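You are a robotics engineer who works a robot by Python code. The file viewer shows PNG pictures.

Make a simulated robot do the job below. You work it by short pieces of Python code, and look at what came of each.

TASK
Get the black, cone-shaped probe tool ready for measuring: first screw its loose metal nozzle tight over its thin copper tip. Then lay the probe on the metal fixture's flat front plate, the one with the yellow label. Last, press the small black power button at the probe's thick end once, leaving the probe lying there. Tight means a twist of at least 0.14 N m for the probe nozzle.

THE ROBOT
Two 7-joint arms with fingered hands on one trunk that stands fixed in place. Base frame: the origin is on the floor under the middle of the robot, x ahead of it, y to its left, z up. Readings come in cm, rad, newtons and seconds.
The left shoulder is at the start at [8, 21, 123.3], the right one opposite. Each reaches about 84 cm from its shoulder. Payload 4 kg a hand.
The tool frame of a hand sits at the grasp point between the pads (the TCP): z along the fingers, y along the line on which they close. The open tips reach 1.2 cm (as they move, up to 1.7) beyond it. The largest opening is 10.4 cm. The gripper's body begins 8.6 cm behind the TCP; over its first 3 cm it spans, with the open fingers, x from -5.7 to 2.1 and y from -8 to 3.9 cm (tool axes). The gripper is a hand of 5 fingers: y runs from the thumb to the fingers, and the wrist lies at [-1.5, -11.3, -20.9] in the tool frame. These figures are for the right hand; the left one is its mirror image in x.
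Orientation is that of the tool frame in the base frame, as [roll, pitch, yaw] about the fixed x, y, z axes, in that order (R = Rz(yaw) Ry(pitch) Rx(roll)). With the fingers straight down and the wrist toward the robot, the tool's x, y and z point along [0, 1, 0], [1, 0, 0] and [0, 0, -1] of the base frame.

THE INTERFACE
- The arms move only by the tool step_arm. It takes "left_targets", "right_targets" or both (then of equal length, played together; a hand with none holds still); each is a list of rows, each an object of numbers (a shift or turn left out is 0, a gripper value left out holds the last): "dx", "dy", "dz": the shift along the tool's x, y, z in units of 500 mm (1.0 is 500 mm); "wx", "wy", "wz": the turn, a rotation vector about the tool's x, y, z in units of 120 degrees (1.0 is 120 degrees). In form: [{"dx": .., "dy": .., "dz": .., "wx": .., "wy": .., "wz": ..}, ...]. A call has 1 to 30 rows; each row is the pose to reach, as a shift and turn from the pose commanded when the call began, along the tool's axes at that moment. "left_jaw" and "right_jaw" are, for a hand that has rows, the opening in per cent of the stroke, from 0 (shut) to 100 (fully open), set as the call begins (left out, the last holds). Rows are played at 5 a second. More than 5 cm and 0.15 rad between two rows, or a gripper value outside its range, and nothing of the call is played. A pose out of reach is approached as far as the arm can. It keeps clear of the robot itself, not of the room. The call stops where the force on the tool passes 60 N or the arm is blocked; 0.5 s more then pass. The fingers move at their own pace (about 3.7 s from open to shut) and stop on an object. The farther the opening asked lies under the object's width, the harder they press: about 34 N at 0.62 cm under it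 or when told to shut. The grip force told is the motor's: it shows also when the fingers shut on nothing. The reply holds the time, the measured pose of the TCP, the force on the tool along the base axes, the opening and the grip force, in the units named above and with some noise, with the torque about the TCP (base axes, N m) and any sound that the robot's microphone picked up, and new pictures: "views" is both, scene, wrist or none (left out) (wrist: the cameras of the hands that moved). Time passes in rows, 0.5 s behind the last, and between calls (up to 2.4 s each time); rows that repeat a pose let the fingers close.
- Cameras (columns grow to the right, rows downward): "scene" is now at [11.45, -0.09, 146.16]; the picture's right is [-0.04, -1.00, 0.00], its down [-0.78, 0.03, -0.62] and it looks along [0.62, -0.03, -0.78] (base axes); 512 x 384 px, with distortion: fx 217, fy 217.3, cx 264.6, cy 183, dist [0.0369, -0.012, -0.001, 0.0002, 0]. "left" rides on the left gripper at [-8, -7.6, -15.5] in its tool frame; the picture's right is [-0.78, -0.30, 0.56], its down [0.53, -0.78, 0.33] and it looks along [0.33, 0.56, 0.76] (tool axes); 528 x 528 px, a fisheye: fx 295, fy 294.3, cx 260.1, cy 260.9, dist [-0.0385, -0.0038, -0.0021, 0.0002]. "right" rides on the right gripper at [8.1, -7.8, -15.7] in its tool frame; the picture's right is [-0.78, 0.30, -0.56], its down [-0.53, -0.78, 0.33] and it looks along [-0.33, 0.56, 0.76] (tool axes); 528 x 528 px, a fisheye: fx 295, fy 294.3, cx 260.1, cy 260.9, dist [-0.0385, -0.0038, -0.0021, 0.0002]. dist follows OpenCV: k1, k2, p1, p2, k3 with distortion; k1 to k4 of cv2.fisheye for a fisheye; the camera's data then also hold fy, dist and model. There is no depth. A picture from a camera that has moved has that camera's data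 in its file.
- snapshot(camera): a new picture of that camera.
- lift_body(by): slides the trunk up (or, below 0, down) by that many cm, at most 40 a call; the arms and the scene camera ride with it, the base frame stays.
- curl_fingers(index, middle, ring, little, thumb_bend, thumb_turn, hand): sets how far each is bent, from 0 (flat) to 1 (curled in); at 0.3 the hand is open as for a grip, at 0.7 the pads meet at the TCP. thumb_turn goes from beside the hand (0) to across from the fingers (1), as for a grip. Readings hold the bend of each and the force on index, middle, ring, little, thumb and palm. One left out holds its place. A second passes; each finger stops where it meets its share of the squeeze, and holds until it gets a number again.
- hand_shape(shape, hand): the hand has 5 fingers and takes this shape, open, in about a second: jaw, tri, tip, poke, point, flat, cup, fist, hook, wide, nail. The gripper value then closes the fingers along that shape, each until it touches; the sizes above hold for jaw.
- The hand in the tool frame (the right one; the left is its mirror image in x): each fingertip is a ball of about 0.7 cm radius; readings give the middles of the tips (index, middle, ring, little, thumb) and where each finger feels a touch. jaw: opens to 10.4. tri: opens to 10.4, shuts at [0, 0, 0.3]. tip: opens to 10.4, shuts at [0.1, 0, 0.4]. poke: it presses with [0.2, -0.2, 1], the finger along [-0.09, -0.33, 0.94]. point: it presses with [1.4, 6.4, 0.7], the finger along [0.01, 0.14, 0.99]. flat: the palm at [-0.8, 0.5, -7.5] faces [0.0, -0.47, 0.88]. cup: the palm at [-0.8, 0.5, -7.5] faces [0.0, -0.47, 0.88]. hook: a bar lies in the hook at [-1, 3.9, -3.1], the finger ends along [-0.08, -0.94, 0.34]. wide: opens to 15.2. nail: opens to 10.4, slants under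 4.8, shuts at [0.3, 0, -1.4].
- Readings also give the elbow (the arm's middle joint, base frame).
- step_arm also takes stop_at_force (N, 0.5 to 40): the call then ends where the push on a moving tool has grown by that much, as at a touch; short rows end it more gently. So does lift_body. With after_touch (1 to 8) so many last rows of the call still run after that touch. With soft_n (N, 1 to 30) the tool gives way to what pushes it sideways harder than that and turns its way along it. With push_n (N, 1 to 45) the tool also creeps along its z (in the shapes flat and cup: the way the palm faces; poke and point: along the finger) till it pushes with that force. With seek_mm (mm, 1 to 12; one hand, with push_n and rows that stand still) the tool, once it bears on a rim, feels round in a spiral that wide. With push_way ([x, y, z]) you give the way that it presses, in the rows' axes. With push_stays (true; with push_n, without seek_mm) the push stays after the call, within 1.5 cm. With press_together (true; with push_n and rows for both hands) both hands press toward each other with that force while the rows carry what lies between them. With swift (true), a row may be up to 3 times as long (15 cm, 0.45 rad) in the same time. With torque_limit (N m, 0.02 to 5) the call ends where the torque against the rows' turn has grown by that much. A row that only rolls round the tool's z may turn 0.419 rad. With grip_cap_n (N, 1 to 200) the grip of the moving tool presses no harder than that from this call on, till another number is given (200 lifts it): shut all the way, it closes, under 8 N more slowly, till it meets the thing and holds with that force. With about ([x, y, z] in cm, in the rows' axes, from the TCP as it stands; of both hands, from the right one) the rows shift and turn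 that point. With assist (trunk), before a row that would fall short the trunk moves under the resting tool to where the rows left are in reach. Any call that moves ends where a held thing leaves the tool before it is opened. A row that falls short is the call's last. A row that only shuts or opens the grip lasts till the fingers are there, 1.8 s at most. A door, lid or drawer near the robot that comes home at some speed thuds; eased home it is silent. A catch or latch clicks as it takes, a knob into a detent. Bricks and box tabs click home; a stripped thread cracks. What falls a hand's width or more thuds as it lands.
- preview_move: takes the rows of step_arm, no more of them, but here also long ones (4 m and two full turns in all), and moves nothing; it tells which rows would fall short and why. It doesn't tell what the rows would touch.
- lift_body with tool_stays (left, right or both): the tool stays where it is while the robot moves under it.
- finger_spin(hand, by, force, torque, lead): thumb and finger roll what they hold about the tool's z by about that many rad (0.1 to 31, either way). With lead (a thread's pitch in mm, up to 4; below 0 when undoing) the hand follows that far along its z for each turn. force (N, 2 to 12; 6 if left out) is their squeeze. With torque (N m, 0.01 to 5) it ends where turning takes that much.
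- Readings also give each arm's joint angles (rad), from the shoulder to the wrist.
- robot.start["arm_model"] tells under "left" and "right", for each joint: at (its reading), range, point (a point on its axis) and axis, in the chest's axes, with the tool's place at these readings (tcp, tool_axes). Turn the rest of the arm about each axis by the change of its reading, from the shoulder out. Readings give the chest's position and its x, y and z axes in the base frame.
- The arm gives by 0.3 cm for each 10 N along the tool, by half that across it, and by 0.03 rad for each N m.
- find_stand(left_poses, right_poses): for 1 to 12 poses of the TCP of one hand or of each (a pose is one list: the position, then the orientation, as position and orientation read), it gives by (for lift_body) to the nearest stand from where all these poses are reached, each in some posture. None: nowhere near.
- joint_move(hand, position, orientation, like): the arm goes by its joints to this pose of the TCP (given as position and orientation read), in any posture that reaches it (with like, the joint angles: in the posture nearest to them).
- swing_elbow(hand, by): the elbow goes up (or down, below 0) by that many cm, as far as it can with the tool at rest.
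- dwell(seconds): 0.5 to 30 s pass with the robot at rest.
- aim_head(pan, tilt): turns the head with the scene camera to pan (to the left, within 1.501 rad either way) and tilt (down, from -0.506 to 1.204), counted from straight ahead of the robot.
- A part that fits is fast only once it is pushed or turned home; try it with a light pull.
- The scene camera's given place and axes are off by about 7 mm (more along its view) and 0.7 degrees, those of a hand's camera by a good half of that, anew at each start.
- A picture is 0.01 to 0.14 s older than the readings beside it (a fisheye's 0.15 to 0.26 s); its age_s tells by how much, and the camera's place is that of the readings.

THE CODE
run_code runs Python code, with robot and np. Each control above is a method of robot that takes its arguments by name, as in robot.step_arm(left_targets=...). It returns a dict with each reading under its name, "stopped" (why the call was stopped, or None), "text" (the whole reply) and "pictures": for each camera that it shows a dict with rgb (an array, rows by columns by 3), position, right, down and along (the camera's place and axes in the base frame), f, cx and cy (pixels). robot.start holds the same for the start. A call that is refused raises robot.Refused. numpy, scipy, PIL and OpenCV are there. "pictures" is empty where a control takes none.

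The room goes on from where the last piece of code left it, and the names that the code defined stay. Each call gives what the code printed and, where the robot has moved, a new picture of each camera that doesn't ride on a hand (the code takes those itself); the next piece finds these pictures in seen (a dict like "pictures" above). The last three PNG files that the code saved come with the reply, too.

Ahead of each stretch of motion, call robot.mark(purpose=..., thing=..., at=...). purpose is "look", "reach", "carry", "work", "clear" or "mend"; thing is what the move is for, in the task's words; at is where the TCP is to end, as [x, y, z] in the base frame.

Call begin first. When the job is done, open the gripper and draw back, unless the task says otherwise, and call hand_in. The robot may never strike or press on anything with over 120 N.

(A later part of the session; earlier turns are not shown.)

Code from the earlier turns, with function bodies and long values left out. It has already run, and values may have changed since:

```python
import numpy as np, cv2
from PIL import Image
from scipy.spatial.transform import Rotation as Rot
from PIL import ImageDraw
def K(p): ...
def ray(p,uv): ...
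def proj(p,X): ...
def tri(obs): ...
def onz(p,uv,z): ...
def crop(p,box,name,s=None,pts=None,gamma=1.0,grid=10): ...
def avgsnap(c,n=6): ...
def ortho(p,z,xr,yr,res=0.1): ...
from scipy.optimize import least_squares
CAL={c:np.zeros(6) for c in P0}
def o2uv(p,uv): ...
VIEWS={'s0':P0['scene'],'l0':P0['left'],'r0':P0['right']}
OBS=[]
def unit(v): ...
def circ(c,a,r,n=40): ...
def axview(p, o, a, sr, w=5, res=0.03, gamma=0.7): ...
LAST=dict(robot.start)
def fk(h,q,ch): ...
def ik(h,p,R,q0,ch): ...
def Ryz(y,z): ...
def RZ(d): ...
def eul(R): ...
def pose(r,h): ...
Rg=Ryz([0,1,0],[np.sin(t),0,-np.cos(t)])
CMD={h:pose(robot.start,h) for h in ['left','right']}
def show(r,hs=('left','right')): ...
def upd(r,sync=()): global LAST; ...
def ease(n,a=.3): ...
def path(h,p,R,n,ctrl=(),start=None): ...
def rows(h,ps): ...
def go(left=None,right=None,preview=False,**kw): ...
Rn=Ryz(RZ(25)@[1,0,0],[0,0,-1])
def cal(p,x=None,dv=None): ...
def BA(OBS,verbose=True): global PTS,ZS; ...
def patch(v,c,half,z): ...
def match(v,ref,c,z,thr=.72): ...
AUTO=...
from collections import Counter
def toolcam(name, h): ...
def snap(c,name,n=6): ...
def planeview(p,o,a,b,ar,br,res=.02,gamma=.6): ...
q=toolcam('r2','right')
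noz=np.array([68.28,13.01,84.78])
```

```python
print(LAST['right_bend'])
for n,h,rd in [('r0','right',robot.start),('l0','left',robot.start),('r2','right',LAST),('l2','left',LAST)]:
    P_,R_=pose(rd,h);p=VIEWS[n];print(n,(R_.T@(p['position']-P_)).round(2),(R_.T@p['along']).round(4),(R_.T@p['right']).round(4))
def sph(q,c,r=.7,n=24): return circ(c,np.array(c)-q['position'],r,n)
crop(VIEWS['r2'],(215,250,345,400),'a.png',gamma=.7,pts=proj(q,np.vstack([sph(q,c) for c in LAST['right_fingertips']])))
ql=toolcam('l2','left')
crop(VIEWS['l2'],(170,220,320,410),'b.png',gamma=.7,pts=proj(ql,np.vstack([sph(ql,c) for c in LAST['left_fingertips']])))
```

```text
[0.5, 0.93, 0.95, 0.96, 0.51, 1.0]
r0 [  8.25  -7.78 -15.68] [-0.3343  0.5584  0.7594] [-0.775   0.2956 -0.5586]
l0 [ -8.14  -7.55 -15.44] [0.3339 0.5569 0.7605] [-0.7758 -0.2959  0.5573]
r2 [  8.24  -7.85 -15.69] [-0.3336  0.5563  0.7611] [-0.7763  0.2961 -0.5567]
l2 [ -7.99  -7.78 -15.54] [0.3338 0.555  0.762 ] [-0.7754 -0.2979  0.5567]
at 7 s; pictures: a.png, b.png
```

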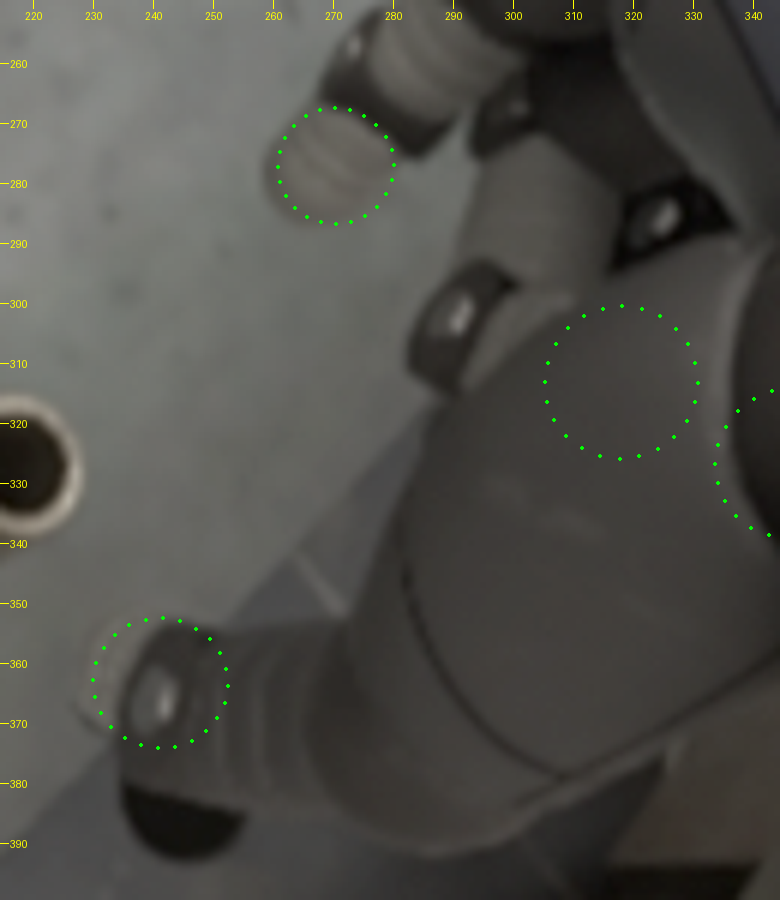

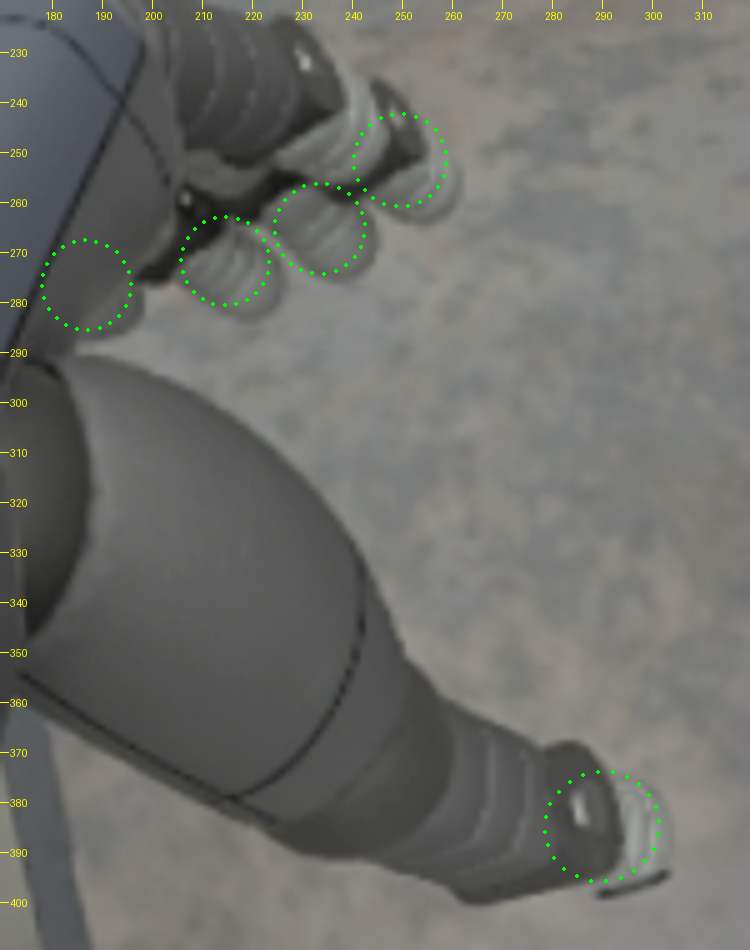

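```python
MOUNT={}
for h,pos,sg in [('right',[8.1,-7.8,-15.7],1),('left',[-8,-7.6,-15.5],-1)]:
    al=unit([-.3338*sg,.5565,.7608]);ri=unit([-.7756,.2964*sg,-.5573*sg]);ri=unit(ri-al*(al@ri))
    MOUNT[h]=dict(position=np.array(pos),right=ri,down=np.cross(al,ri),along=al)
def toolcam(name):
    p=dict(VIEWS[name]);p.update(MOUNT[p['cam']]);return cal(p,dv=np.zeros(6))
def tcpview(name):
    a=cal(VIEWS[name]);b=toolcam(name)
    R=np.stack([a[k] for k in ['right','down','along']],1)@np.stack([b[k] for k in ['right','down','along']],1).T
    return a['position']-R@b['position'],R
q=toolcam('r2');ql=toolcam('l2')
crop(VIEWS['r2'],(215,250,345,400),'a.png',gamma=.7,pts=proj(q,np.vstack([sph(q,c) for c in LAST['right_fingertips']])))
crop(VIEWS['l2'],(170,220,320,410),'b.png',gamma=.7,pts=proj(ql,np.vstack([sph(ql,c) for c in LAST['left_fingertips']])))
for n in ['r0','l0','r2','l2']: p,R=tcpview(n);print(n,p.round(2),eul(R).round(4))
```

```text
r0 [ 51.02  -7.61 120.95] [-3.1405  0.0011  1.5705]
l0 [ 47.69  38.16 126.  ] [-3.1397  0.0015  1.5703]
r2 [68.26 12.82 97.12] [3.1371 0.0041 2.0064]
l2 [ 68.22  42.88 104.14] [3.137  0.5565 3.1387]
at 7 s; pictures: a.png, b.png
```

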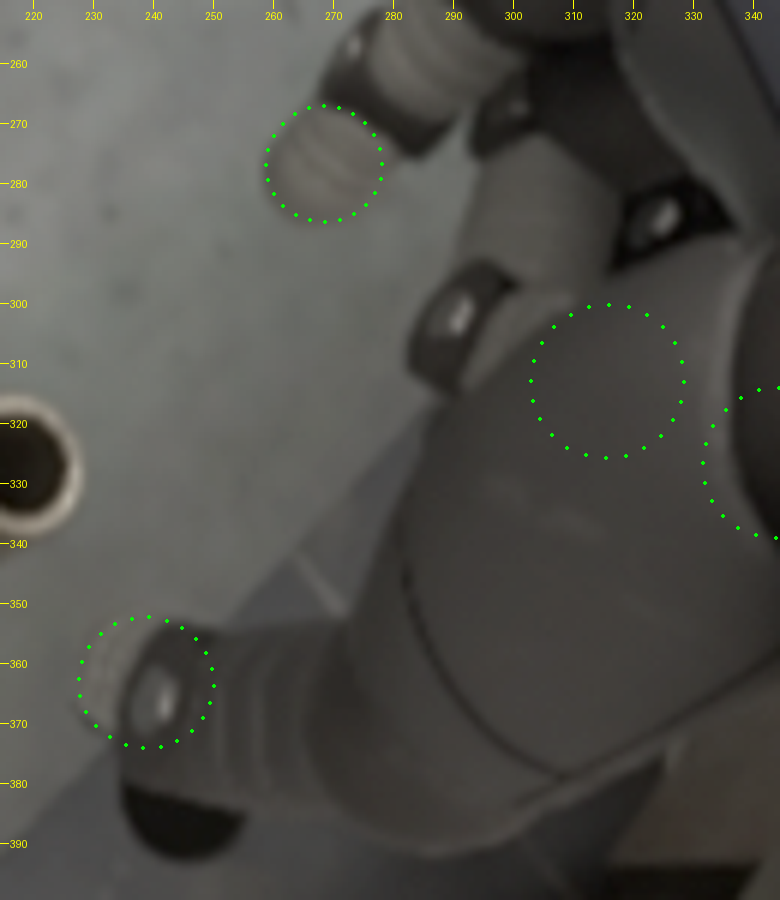

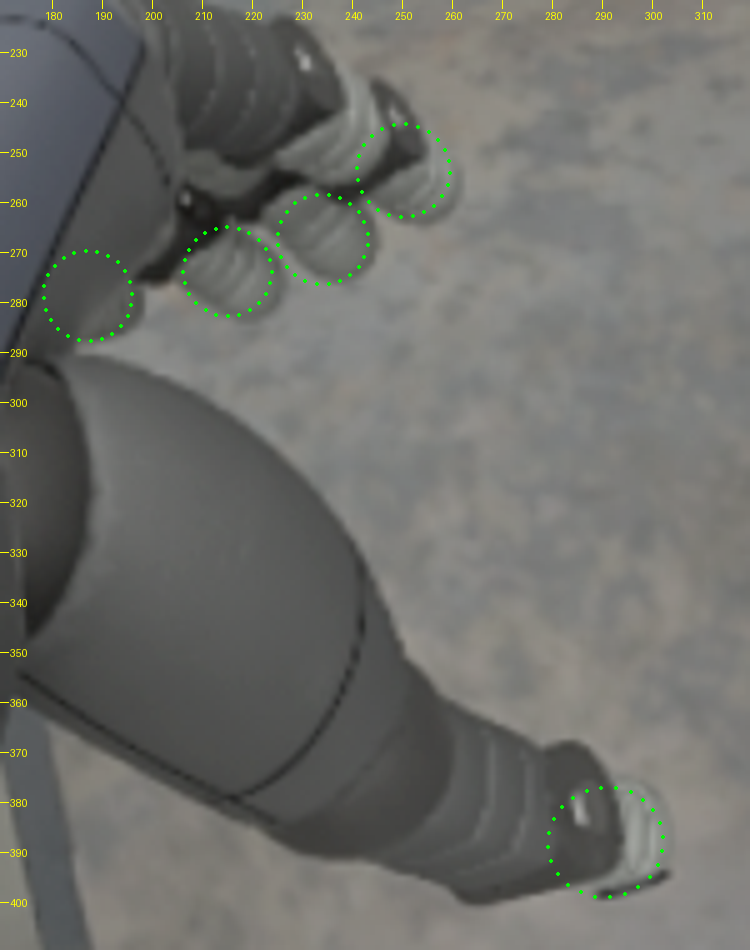

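```python
CMD['right']=tcpview('r2');CMD['left']=tcpview('l2')
robot.mark(purpose='reach',thing='metal nozzle',at=[68.28,13.01,89.85])
r=go(right=path('right',[68.28,13.01,89.85],Rn,7),right_jaw=37);show(r,['right']);print(r['right_fingertips'],r['right_bend'])
snap('right','r3');snap('scene','s3')
q=toolcam('r3');P_,R_=tcpview('r3');print(P_,eul(R_))
def nozpts(base,a):
    return np.vstack([circ(base+a*s,a,rr,n) for s,rr,n in [(0,1.33,24),(6.65,.98,24)]])
crop(VIEWS['r3'],(185,260,325,390),'a.png',gamma=.7,pts=np.vstack([proj(q,np.vstack([sph(q,r['right_fingertips'][i],n=12) for i in (0,4)])),proj(q,nozpts(np.array([0,0,5.05]),np.array([0,0,-1.])))]))
crop(VIEWS['s3'],(195,105,255,165),'b.png',gamma=.7)
```

```text
right err [ 0.07 -0.06 -0.12] [-0.003  0.005  0.001]
t 9.1 stopped None
right [68.35, 12.95, 89.73] [-3.136, 0.001, 2.008] F [0.2, -0.1, 0.3] T [0.01, 0.03, -0.01] w 3.59 g 0.0 ff [0.0, 0.1, 0.1, 0.0, 0.0, 0.1] q [-0.654, 1.304, 0.78, 0.431, -0.688, -0.976, -0.096] elb [29.7, -2.59, 107.72]
[[0.0, 2.61, 0.4], [-0.87, -0.43, -4.74], [-2.5, -0.65, -5.47], [-3.68, -0.8, -6.23], [-0.03, -2.67, 0.27]] [0.55, 0.93, 0.95, 0.96, 0.56, 1.0]
[68.14868645 13.09336003 89.61119493] [-3.13536338 -0.00006441  2.00602364]
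at 9 s; pictures: scene, a.png, b.png
```

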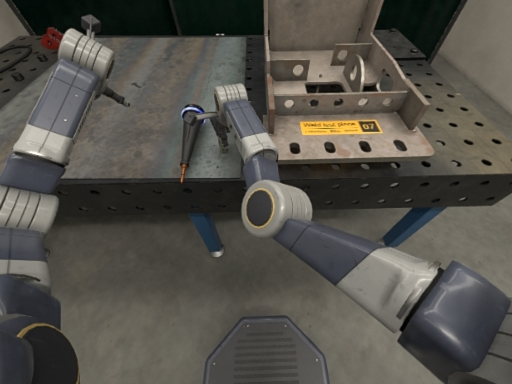

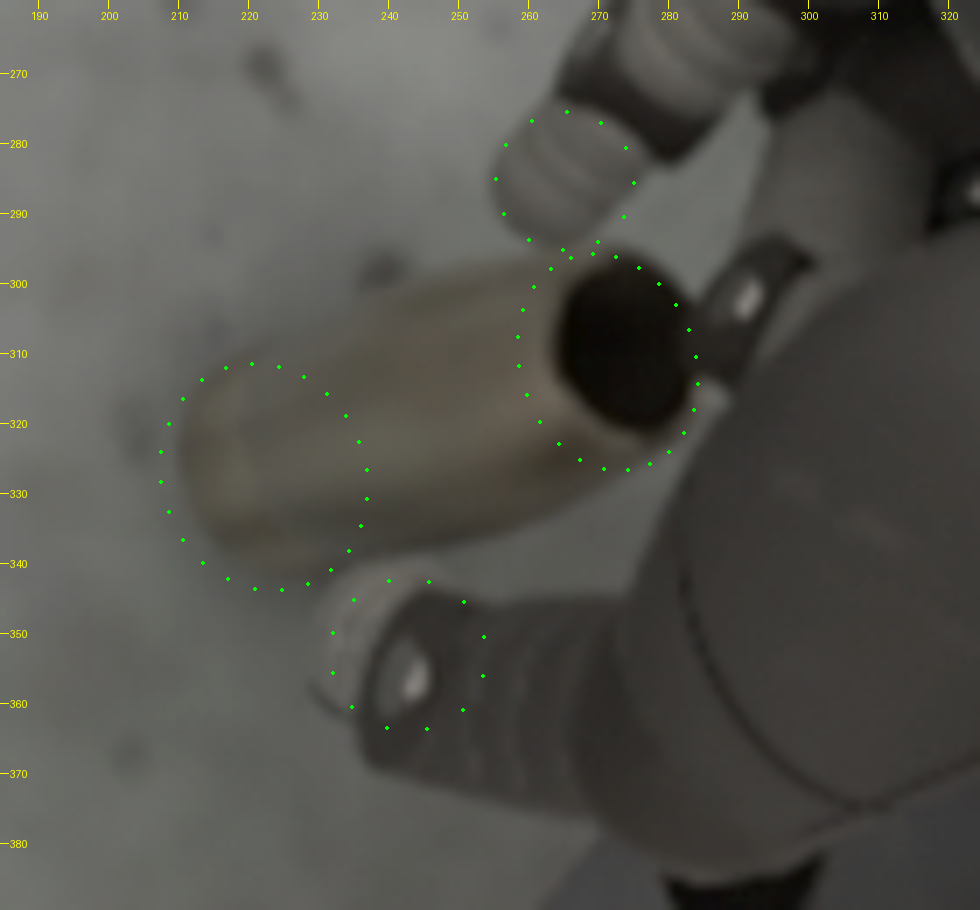

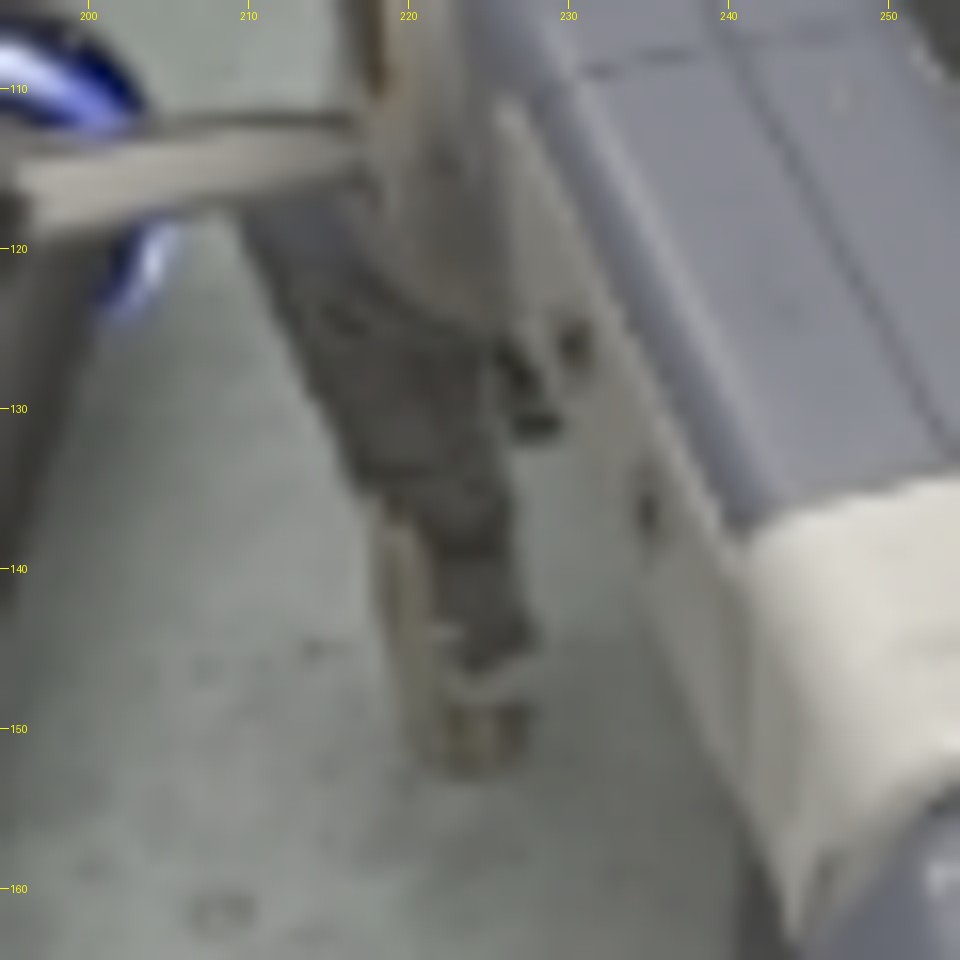

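```python
def locate(v,refs,z=None,xs=np.arange(60,100,3.),ys=np.arange(10,60,3.),extra=(),fixrot=True):
    z=ZS if z is None else z
    X=[];U=[]
    for x in xs:
        for y in ys:
            uv0=proj(cal(VIEWS[v]),[x,y,z])[0]
            if not(5<uv0[0]<523 and 5<uv0[1]<523): continue
            for ref in refs:
                uv=match(v,ref,(x,y),z,.8)
                if uv is not None: X.append([x,y,z]);U.append(uv)
    for a,b in extra: X.append(a);U.append(b)
    X=np.array(X);U=np.array(U)
    f=lambda d:np.r_[((proj(cal(VIEWS[v],dv=d),X)-U)/.4).ravel(),d[:3]/.2,d[3:]/(.0007 if fixrot else .01)]
    s=least_squares(f,np.zeros(6),loss='soft_l1',x_scale=[.1]*3+[.001]*3);VIEWS[v]['dv']=s.x
    print(v,len(X),'dv',s.x.round(3),'med',np.median(abs(s.fun[:-6])).round(2))
locate('r3',['r2','l0'])
P_,R_=tcpview('r3');print(P_)
X,e=tri([(cal(VIEWS['r3']),(274.1,308.3))]+[(cal(VIEWS[o[0]]),o[2]) for o in OBS if o[1]==('free','noz_top')]);print(X,e,R_.T@(X-P_))
print(R_.T@(onz(cal(VIEWS['r3']),(274.1,308.3),X[2])-P_))
```

```text
r3 183 dv [-0.052 -0.125  0.106  0.    -0.     0.001] med 0.11
[68.10178707 12.98490725 89.71647988]
[68.30048393 13.01761229 91.43522632] [0.02, 0.03, 0.01, 0.01, 0.03] [-0.05383257  0.18340632 -1.71991383]
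[-0.03047776  0.19290924 -1.71996484]
at 9 s; pictures: none, as the robot has not moved
```

```python
CMD['right']=(P_,R_)
tgt=(P_+R_@np.array([-.03,.2,0]),R_)
r=go(right=[tgt]*4,right_jaw=0,grip_cap_n=7.5);show(r,['right']);print(r['text'])
snap('right','r4')
crop(VIEWS['r4'],(185,260,325,390),'a.png',gamma=.7,pts=np.vstack([proj(q,np.vstack([sph(q,r['right_fingertips'][i],n=12) for i in (0,4)])),proj(q,nozpts(np.array([0,0,4.9]),np.array([0,0,-1.])))]))
```

```text
right err [ 0.08 -0.04 -0.1 ] [-0.001 -0.001  0.001]
t 10.3 stopped None
right [68.38, 13.0, 89.62] [-3.136, 0.001, 2.008] F [0.2, 0.1, -1.0] T [0.01, 0.0, 0.0] w 2.15 g 7.5 ff [7.1, 0.1, 0.0, 0.0, 7.1, 0.0] q [-0.648, 1.311, 0.777, 0.41, -0.691, -0.967, -0.089] elb [29.83, -2.78, 108.46]
time_s: 10.3
left_position: [68.25, 43.11, 104.15]
left_orientation: [3.135, 0.557, 3.139]
left_contact_force: [-0.5, 0.7, -0.4]
left_mean force: [0.01, 0.04, -0.25]
left_wrist_torque: [0.05, 0.03, 0.01]
left_width: 8.86
left_gripper_force: 0.1
left_shape: jaw
left_bend: [0.36, 0.36, 0.36, 0.36, 0.36, 0.98]
left_finger forces: [0.0, 0.0, 0.1, 0.0, 0.0, 0.0]
left_fingertips: [[-0.6, 5.12, 0.34], [1.12, 4.98, 0.4], [2.7, 5.21, -0.03], [4.33, 5.2, -1.57], [-0.07, -5.16, 0.31]]
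left_joint angles: [0.658, 1.306, -0.932, 1.119, 0.244, -1.607, 1.831]
left_elbow: [29.82, 39.65, 108.45]
right_position: [68.38, 13.0, 89.62]
right_orientation: [-3.136, 0.001, 2.008]
right_contact_force: [0.2, 0.1, -1.0]
right_mean force: [-0.09, -0.12, -0.04]
right_wrist_torque: [0.01, 0.0, 0.0]
right_width: 2.15
right_gripper_force: 7.5
right_shape: tip
right_bend: [0.61, 0.95, 0.97, 0.98, 0.61, 1.0]
right_finger forces: [7.1, 0.1, 0.0, 0.0, 7.1, 0.0]
right_fingertips: [[0.08, 1.9, 0.38], [-0.87, -0.44, -5.04], [-2.51, -0.65, -5.76], [-3.61, -0.8, -6.43], [0.08, -1.8, 0.32]]
right_touch: [[-0.09, 1.41, 0.38], -, -, -, [0.12, -1.29, 0.34]]
right_joint angles: [-0.648, 1.311, 0.777, 0.41, -0.691, -0.967, -0.089]
right_elbow: [29.83, -2.78, 108.46]
right joints allow a turn about the tool's z of: [0.524, -0.349]
trunk travel left (down, up): [-54.8, 29.2]
chest position: [0.47, 0.21, 117.34]
chest axes: [[1.0, 0.0, -0.0035], [0.0, 1.0, -0.0016], [0.0035, 0.0016, 1.0]]
head pan, tilt: [-0.04, 0.899]
at 10 s; pictures: scene, a.png
```

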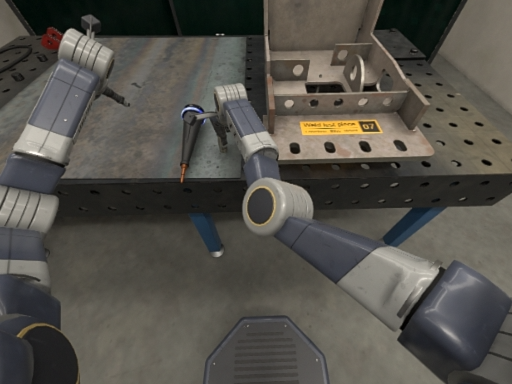

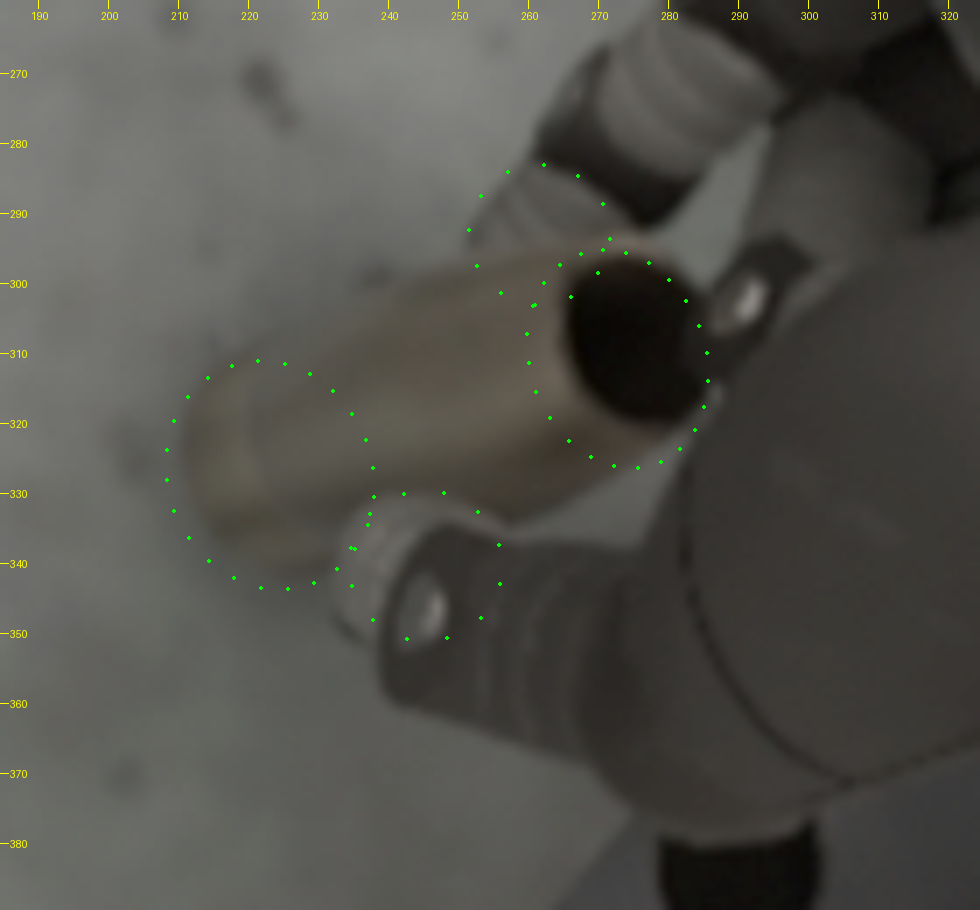

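```python
tip0=np.array([54.14,24.99,85.35]);ax0=unit(np.array([82.3,25.05,89.15])-tip0)
pg=tip0+22*ax0;print(pg)
Rr=path('right',[56,-6,121],Rn,16,ctrl=[[68.3,13,104],[62,6,118]])
L=[CMD['left']]*4+path('left',pg+[-2.5,0,6],Rg,12,ctrl=[[70,27,103]])
print(go(L,Rr,preview=True))
robot.mark(purpose='reach',thing='black cone-shaped probe (the right hand lifts the nozzle meanwhile)',at=[float(v) for v in pg])
r=go(L,Rr);show(r)
for c,n in [('scene','s5'),('left','l5'),('right','r5')]: snap(c,n)
crop(VIEWS['r5'],(185,260,325,390),'a.png',gamma=.7,pts=proj(q,nozpts(np.array([0,0,4.9]),np.array([0,0,-1.]))))
crop(VIEWS['l5'],(0,0,528,528),'b.png',s=2,gamma=.8,grid=50,pts=proj(cal(VIEWS['l5']),[PTS[('free','button')],pg]))
Image.fromarray(np.vstack([axview(cal(VIEWS[c]),tip0,ax0,(-2,38),5.5) for c in ['r2','l2','l5']])).save('c.png')
```

```text
[75.94233988 25.03645385 88.29207711]
every row is in reach
left fingertips at the last pose, as now bent (base frame): [[74.0, 30.2, 94.3], [72.6, 30.2, 93.4], [71.0, 30.3, 92.9], [68.8, 30.3, 93.4], [73.5, 19.9, 94.1]]
right fingertips at the last pose, as now bent (base frame): [[57.7, -5.4, 120.5], [56.1, -7.2, 125.9], [56.5, -8.8, 126.7], [56.8, -9.8, 127.4], [54.4, -6.8, 120.6]]
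left err [0.11 0.08 0.01] [-0.003  0.003  0.002]
right err [ 0.13 -0.11 -0.14] [-0.002  0.001 -0.001]
t 14.6 stopped None
left [73.55, 25.12, 94.3] [-3.138, 0.55, -3.138] F [-0.1, 0.1, -1.3] T [0.02, -0.03, 0.01] w 8.86 g 0.1 ff [0.1, 0.1, 0.0, 0.0, 0.0, 0.0] q [0.202, 1.236, -1.011, 0.805, 0.129, -1.553, 2.173] elb [35.03, 28.46, 106.32]
right [56.13, -6.11, 120.86] [-3.14, 0.002, 2.006] F [0.7, 0.0, -0.5] T [0.02, 0.0, 0.04] w 2.07 g 7.9 ff [7.5, 0.0, 0.0, 0.0, 7.4, 0.0] q [-0.737, 1.724, 0.784, 1.26, -0.911, -1.911, -0.667] elb [29.48, 0.31, 120.28]
at 15 s; pictures: scene, a.png, b.png, c.png
```

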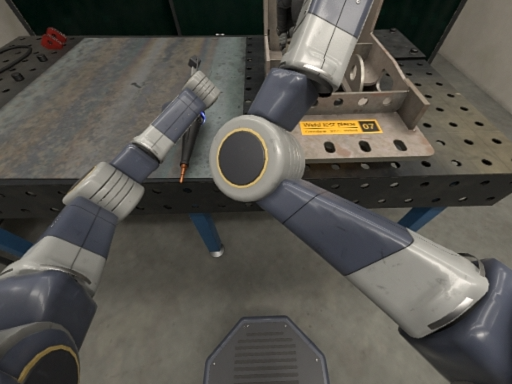

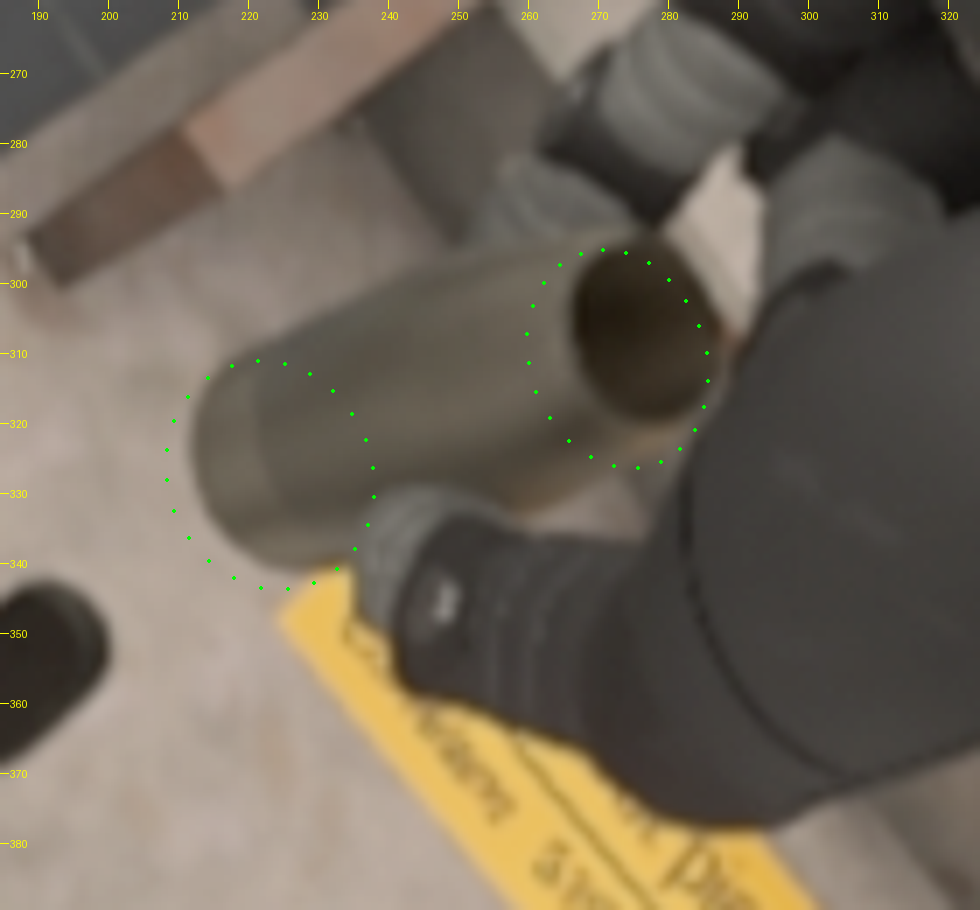

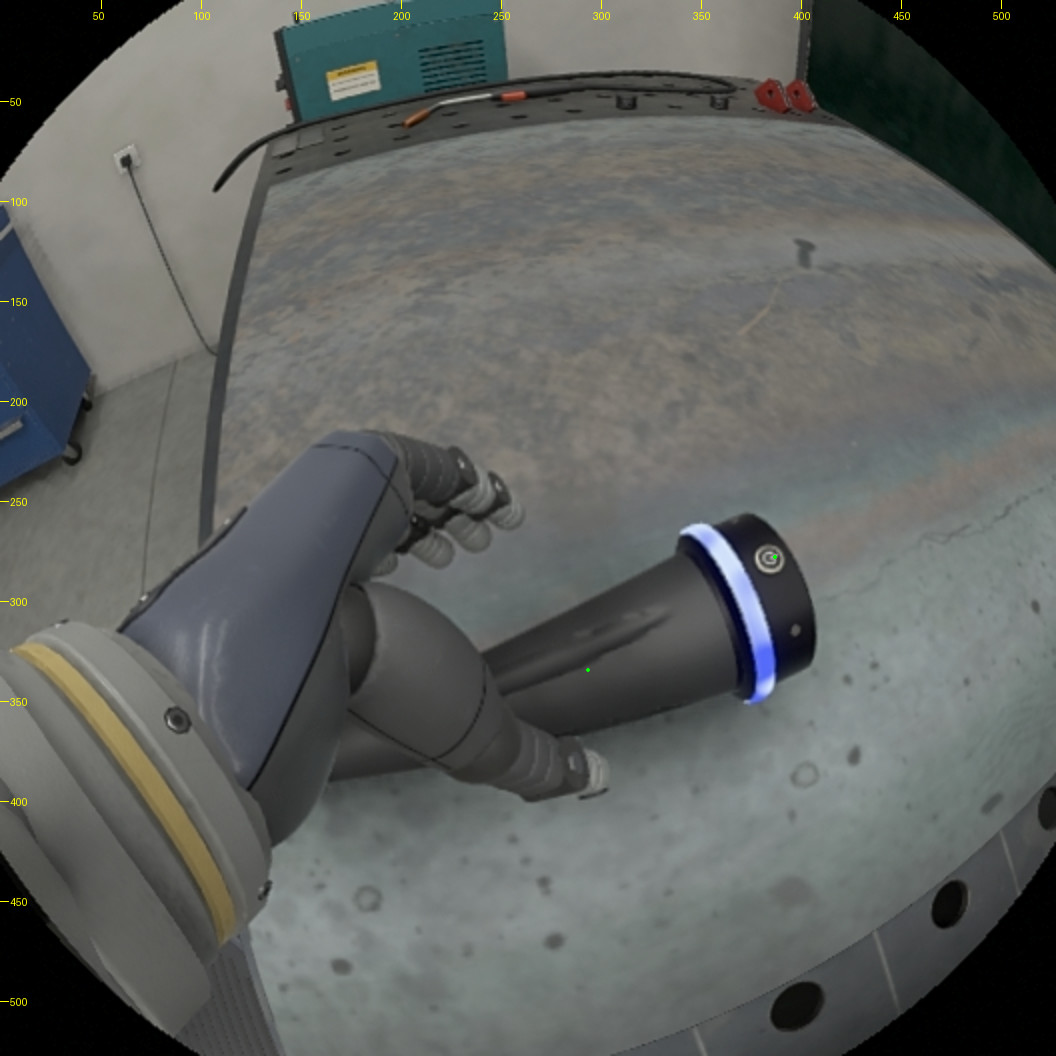

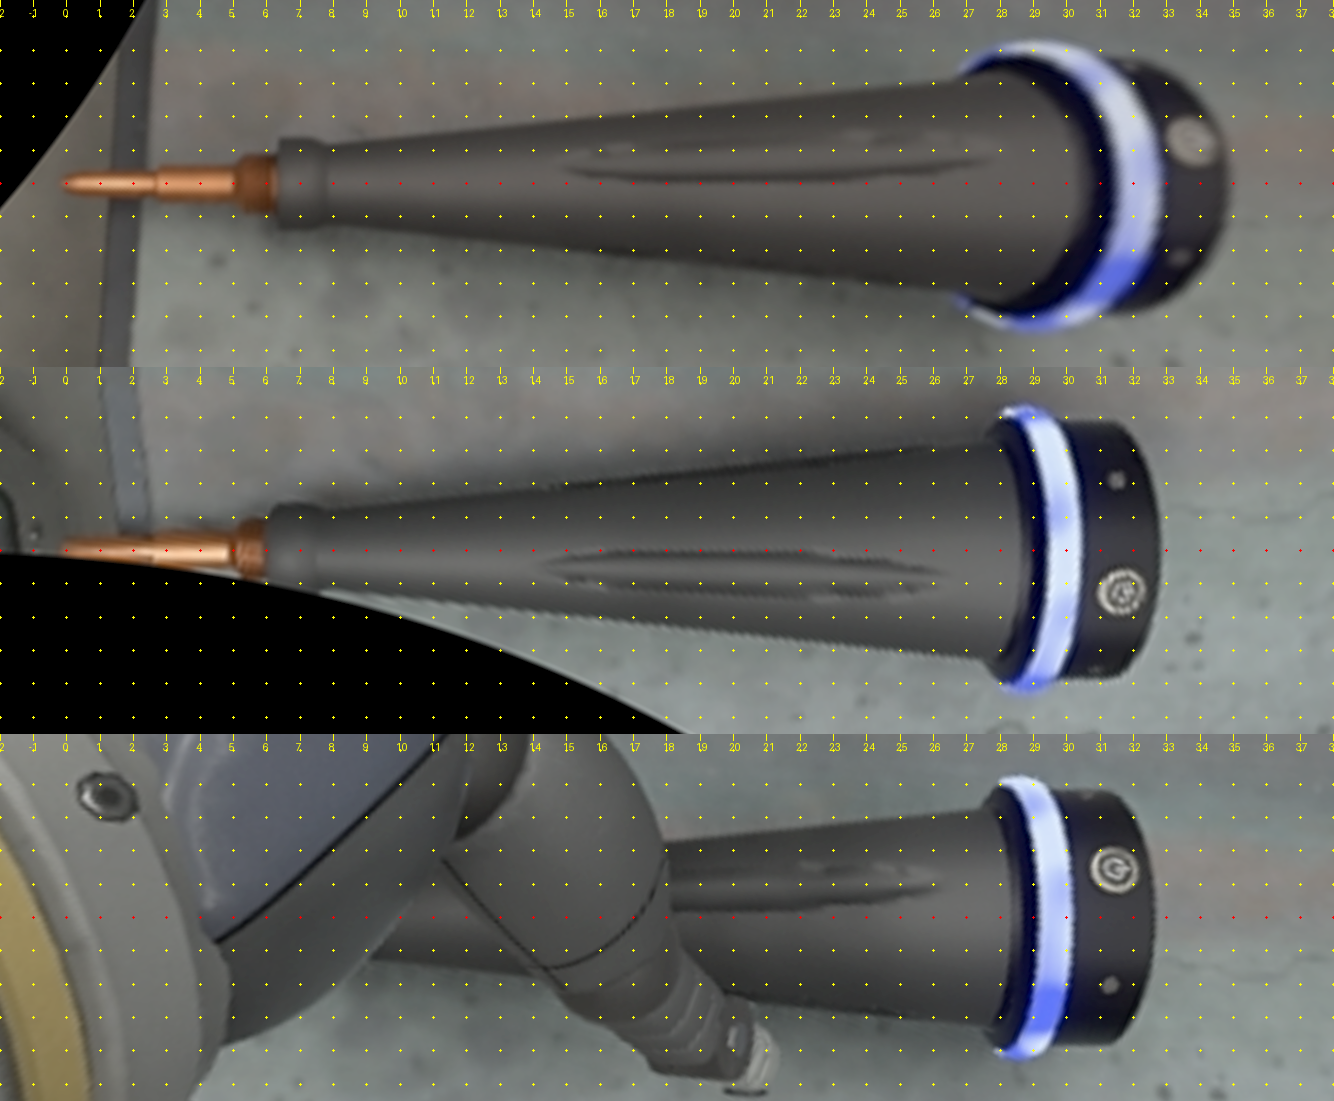

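```python
for vn,d in {'l5':{('free','button'):(384.6,278.4),('hole',(1,0)):(398.3,502.6),('hole',(2,0)):(474.8,452)},'r3':{('free','noz_top'):(274.1,308.3)}}.items():
    for k,uv in d.items(): OBS.append((vn,k,np.array(uv),0.5))
for k in list(PTS):
    if k[0]=='sheet' and isinstance(k[1],tuple):
        for v in ['l5','r3','r5']:
            uv=match(v,'l0',PTS[k][:2],ZS)
            if uv is not None: AUTO.append((v,k,uv,.4))
print(Counter(o[0] for o in AUTO))
BA(OBS+AUTO)
print(tcpview('l5')[0],CMD['left'][0])
crop(VIEWS['l5'],(330,245,420,360),'a.png',gamma=.7,pts=proj(cal(VIEWS['l5']),[PTS[('free','button')]]))
crop(VIEWS['r5'],(0,0,528,528),'b.png',s=2,gamma=.8,grid=50)
Image.fromarray(np.vstack([axview(cal(VIEWS[c]),tip0,ax0,(-2,38),5.5) for c in ['r2','l2','l5']])).save('c.png')
```

```text
Counter({'s0': 42, 'l0': 42, 's1': 40, 'r2': 33, 'r0': 31, 'r5': 30, 'l5': 29, 's2': 26, 'r3': 25, 'l2': 23})
scene [-0.23  0.69  1.17] [-0.64 -0.53 -0.42] sd [0.17 0.16 0.24] [0.07 0.09 0.11]
left [ 0.01 -0.11 -0.5 ] [-0.02  0.11 -0.18] sd [0.11 0.11 0.22] [0.07 0.07 0.11]
right [-0.05 -0.03 -0.12] [0.17 0.06 0.16] sd [0.15 0.11 0.21] [0.08 0.06 0.1 ]
l0 [ 0.03  0.01 -0.05] [-0.0004 -0.      0.0006]
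l2 [-0.01  0.05 -0.13] [0.     0.0007 0.0006]
l5 [-0.01 -0.09  0.21] [ 0.0002 -0.0005 -0.001 ]
r0 [-0.01  0.02 -0.09] [-0.0002  0.0009  0.0008]
r2 [0.09 0.06 0.05] [ 0.0008 -0.0008 -0.0015]
r3 [-0.04 -0.05  0.06] [ 0.0003 -0.0002  0.0003]
r5 [-0.04 -0.01 -0.01] [-0.0004  0.0002  0.0003]
s0 [-0.01 -0.01 -0.02] [0.0001 0.0001 0.    ]
s1 [ 0.    0.01 -0.01] [-0.0001 -0.      0.0001]
s2 [-0.01  0.01 -0.  ] [0.     0.0001 0.0001]
zs,grid [84.684 60.447  5.007 83.886  0.002 10.05 ] [0.237 0.143 0.115 0.251 0.002 0.022] rms 1.14 397
button [83.49 25.12 93.2 ] [0.14 0.12 0.24]
lab1 [ 71.43 -13.01  94.26] [0.33 0.25 0.48]
lab2 [ 64.69 -12.95  94.3 ] [0.28 0.24 0.48]
noz_top [68.31 13.08 91.28] [0.15 0.11 0.26]
pc [75.54 -0.82 94.23] [0.28 0.16 0.37]
slot2 [ 58.92 -20.25  94.3 ] [0.29 0.27 0.53]
tip [54.11 25.04 85.18] [0.12 0.11 0.27]
weld [65.21 -2.95 94.39] [0.16 0.16 0.26]
[73.47740981 24.96342581 94.33853255] [73.44233988 25.03645385 94.29207711]
at 15 s; pictures: a.png, b.png, c.png
```

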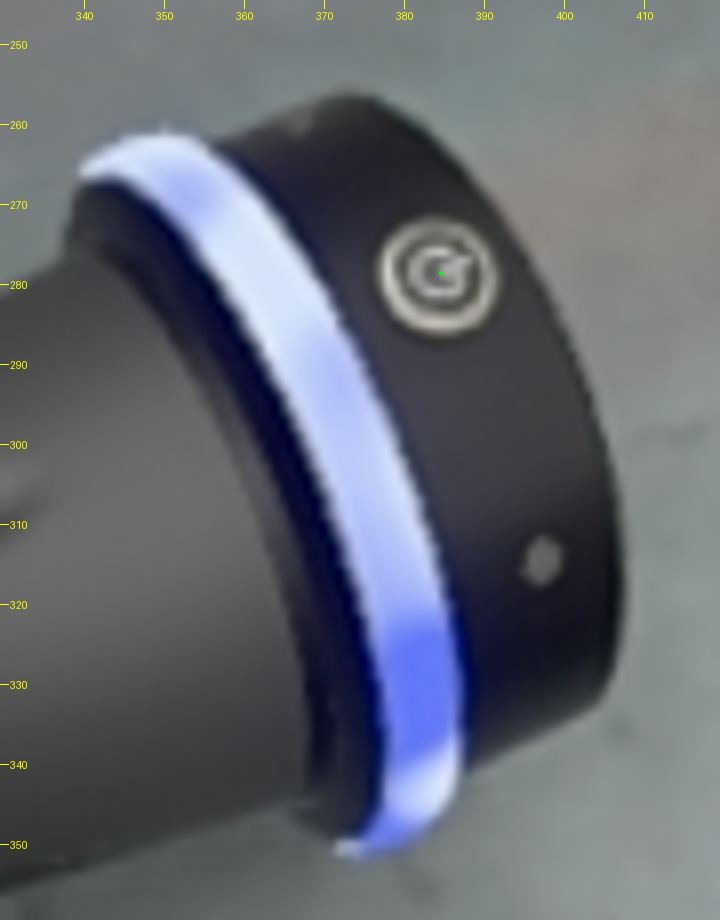

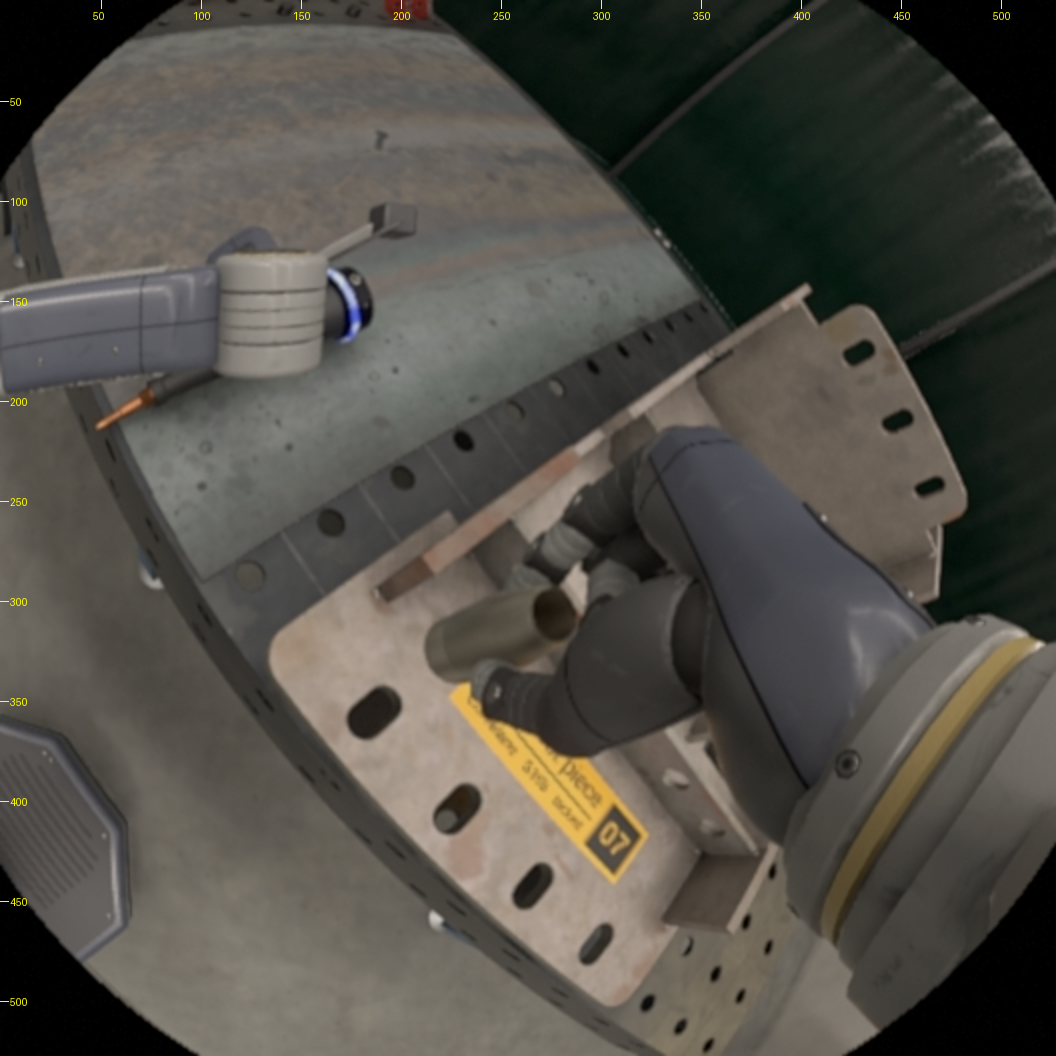

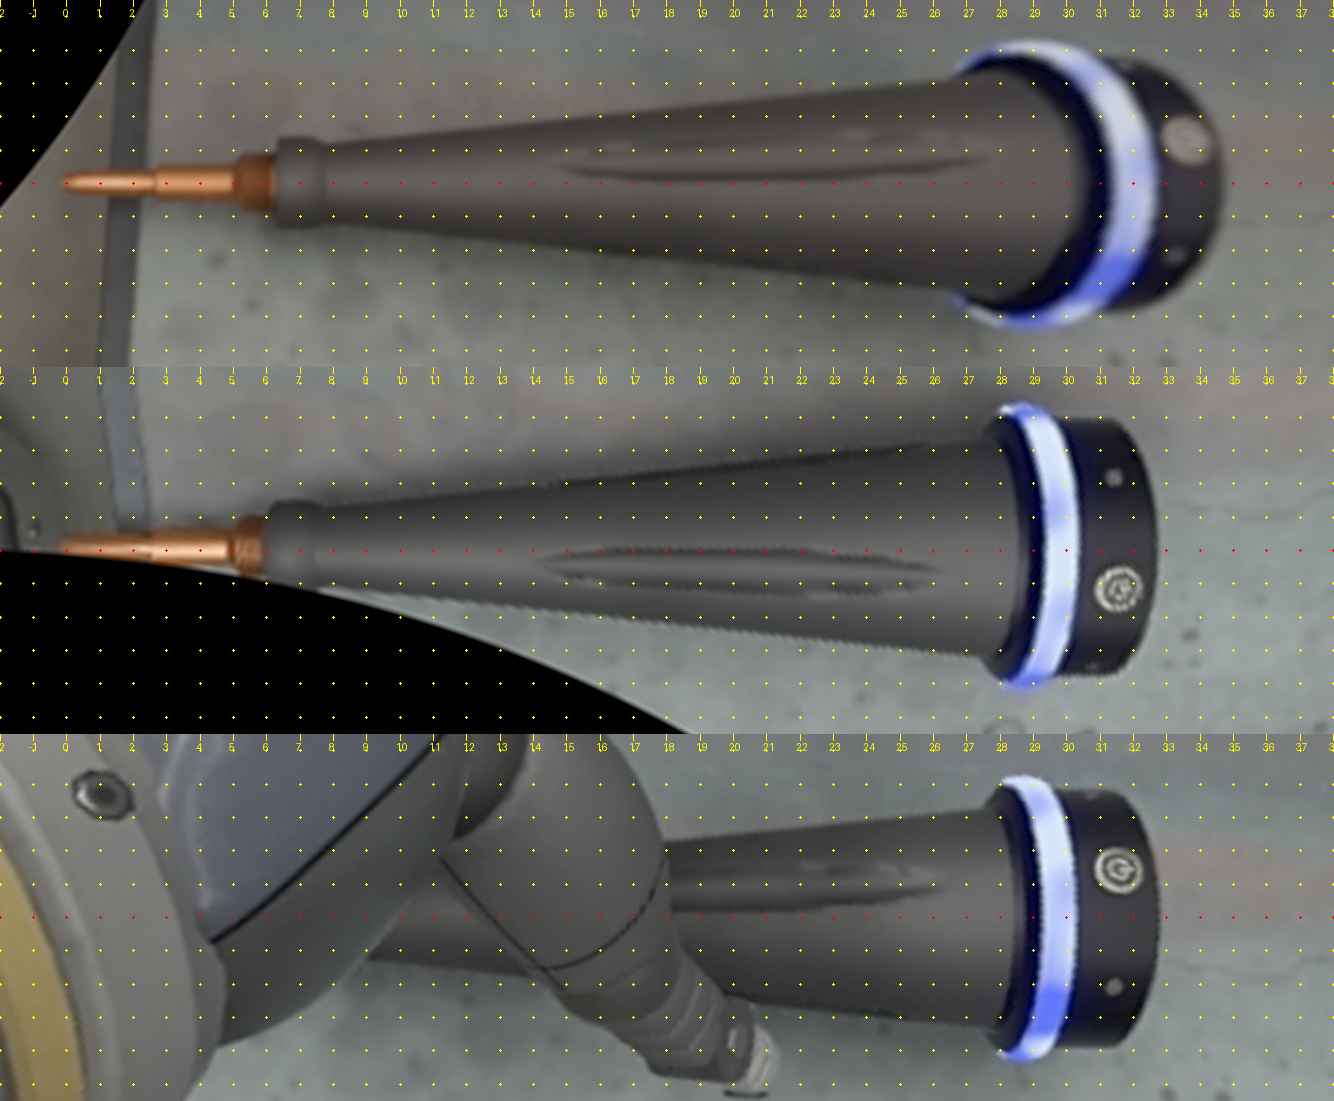

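```python
for i,o in enumerate(OBS):
    if o[0]=='l5' and o[1][0]=='hole':
        X=onz(cal(VIEWS['l5']),o[2],84.25);ij=(int(round((X[0]-60.3)/10)),int(round((5-X[1])/10)));print(o[1],X,ij);OBS[i]=(o[0],('hole',ij),o[2],o[3])
BA(OBS+AUTO)
print(tcpview('l5')[0])
pg=np.array([75.95,25.05,87.95])
robot.mark(purpose='reach',thing='black cone-shaped probe',at=pg.tolist())
r=go(left=path('left',pg,Rg,6),left_jaw=75);show(r,['left']);print(r['left_fingertips'])
snap('left','l6');snap('right','r6')
crop(VIEWS['l6'],(130,150,430,420),'a.png',gamma=.7,grid=20)
```

```text
('hole', (1, 0)) [80.23669835  5.15713871 84.25      ] (2, 0)
('hole', (2, 0)) [90.22091812  5.07381416 84.25      ] (3, 0)
scene [-0.21  0.76  1.11] [-0.64 -0.51 -0.38] sd [0.17 0.16 0.24] [0.07 0.09 0.11]
left [ 0.04 -0.07 -0.54] [ 0.02  0.09 -0.16] sd [0.11 0.11 0.22] [0.07 0.07 0.11]
right [-0.05  0.02 -0.14] [0.15 0.07 0.21] sd [0.15 0.11 0.21] [0.08 0.06 0.1 ]
l0 [ 0.02  0.01 -0.01] [-0.0004  0.0002  0.0003]
l2 [-0.02  0.06 -0.12] [0.     0.0007 0.0004]
l5 [ 0.02 -0.1   0.16] [ 0.0003 -0.0005 -0.0005]
r0 [-0.03  0.02 -0.09] [-0.0002  0.0008  0.0007]
r2 [0.1  0.07 0.04] [ 0.0008 -0.0008 -0.0015]
r3 [-0.03 -0.05  0.05] [ 0.0003 -0.0002  0.0004]
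r5 [-0.05 -0.02 -0.  ] [-0.0004  0.0002  0.0004]
s0 [-0.   -0.01 -0.02] [0. 0. 0.]
s1 [-0.    0.01 -0.01] [-0. -0.  0.]
s2 [-0.01  0.01 -0.  ] [0.0001 0.0001 0.0001]
zs,grid [84.642 60.241  4.988 84.125  0.001 10.021] [0.236 0.135 0.114 0.245 0.002 0.021] rms 0.25 397
button [83.52 25.07 93.16] [0.14 0.11 0.24]
lab1 [ 71.33 -13.05  94.29] [0.33 0.25 0.48]
lab2 [ 64.59 -12.99  94.33] [0.28 0.24 0.48]
noz_top [68.26 13.04 91.27] [0.15 0.11 0.26]
pc [75.47 -0.87 94.25] [0.28 0.16 0.37]
slot2 [ 58.83 -20.29  94.31] [0.29 0.27 0.53]
tip [54.07 25.02 85.16] [0.12 0.11 0.27]
weld [65.15 -3.   94.37] [0.16 0.16 0.26]
[73.5039546  24.95558319 94.29368396]
left err [-0.26  0.25  0.02] [-0.003  0.003  0.002]
t 16.7 stopped None
left [75.69, 25.3, 87.97] [-3.138, 0.55, -3.138] F [0.6, 0.0, 0.1] T [0.0, 0.01, -0.01] w 7.56 g 0.0 ff [0.1, 0.0, 0.0, 0.1, 0.0, 0.0] q [0.098, 1.21, -1.002, 0.527, 0.098, -1.337, 2.227] elb [35.49, 25.55, 105.47]
[[-0.55, 4.57, 0.32], [1.1, 4.71, 0.45], [2.67, 4.67, -0.02], [4.24, 4.69, -1.53], [0.02, -4.69, 0.31]]
at 17 s; pictures: scene, a.png
```

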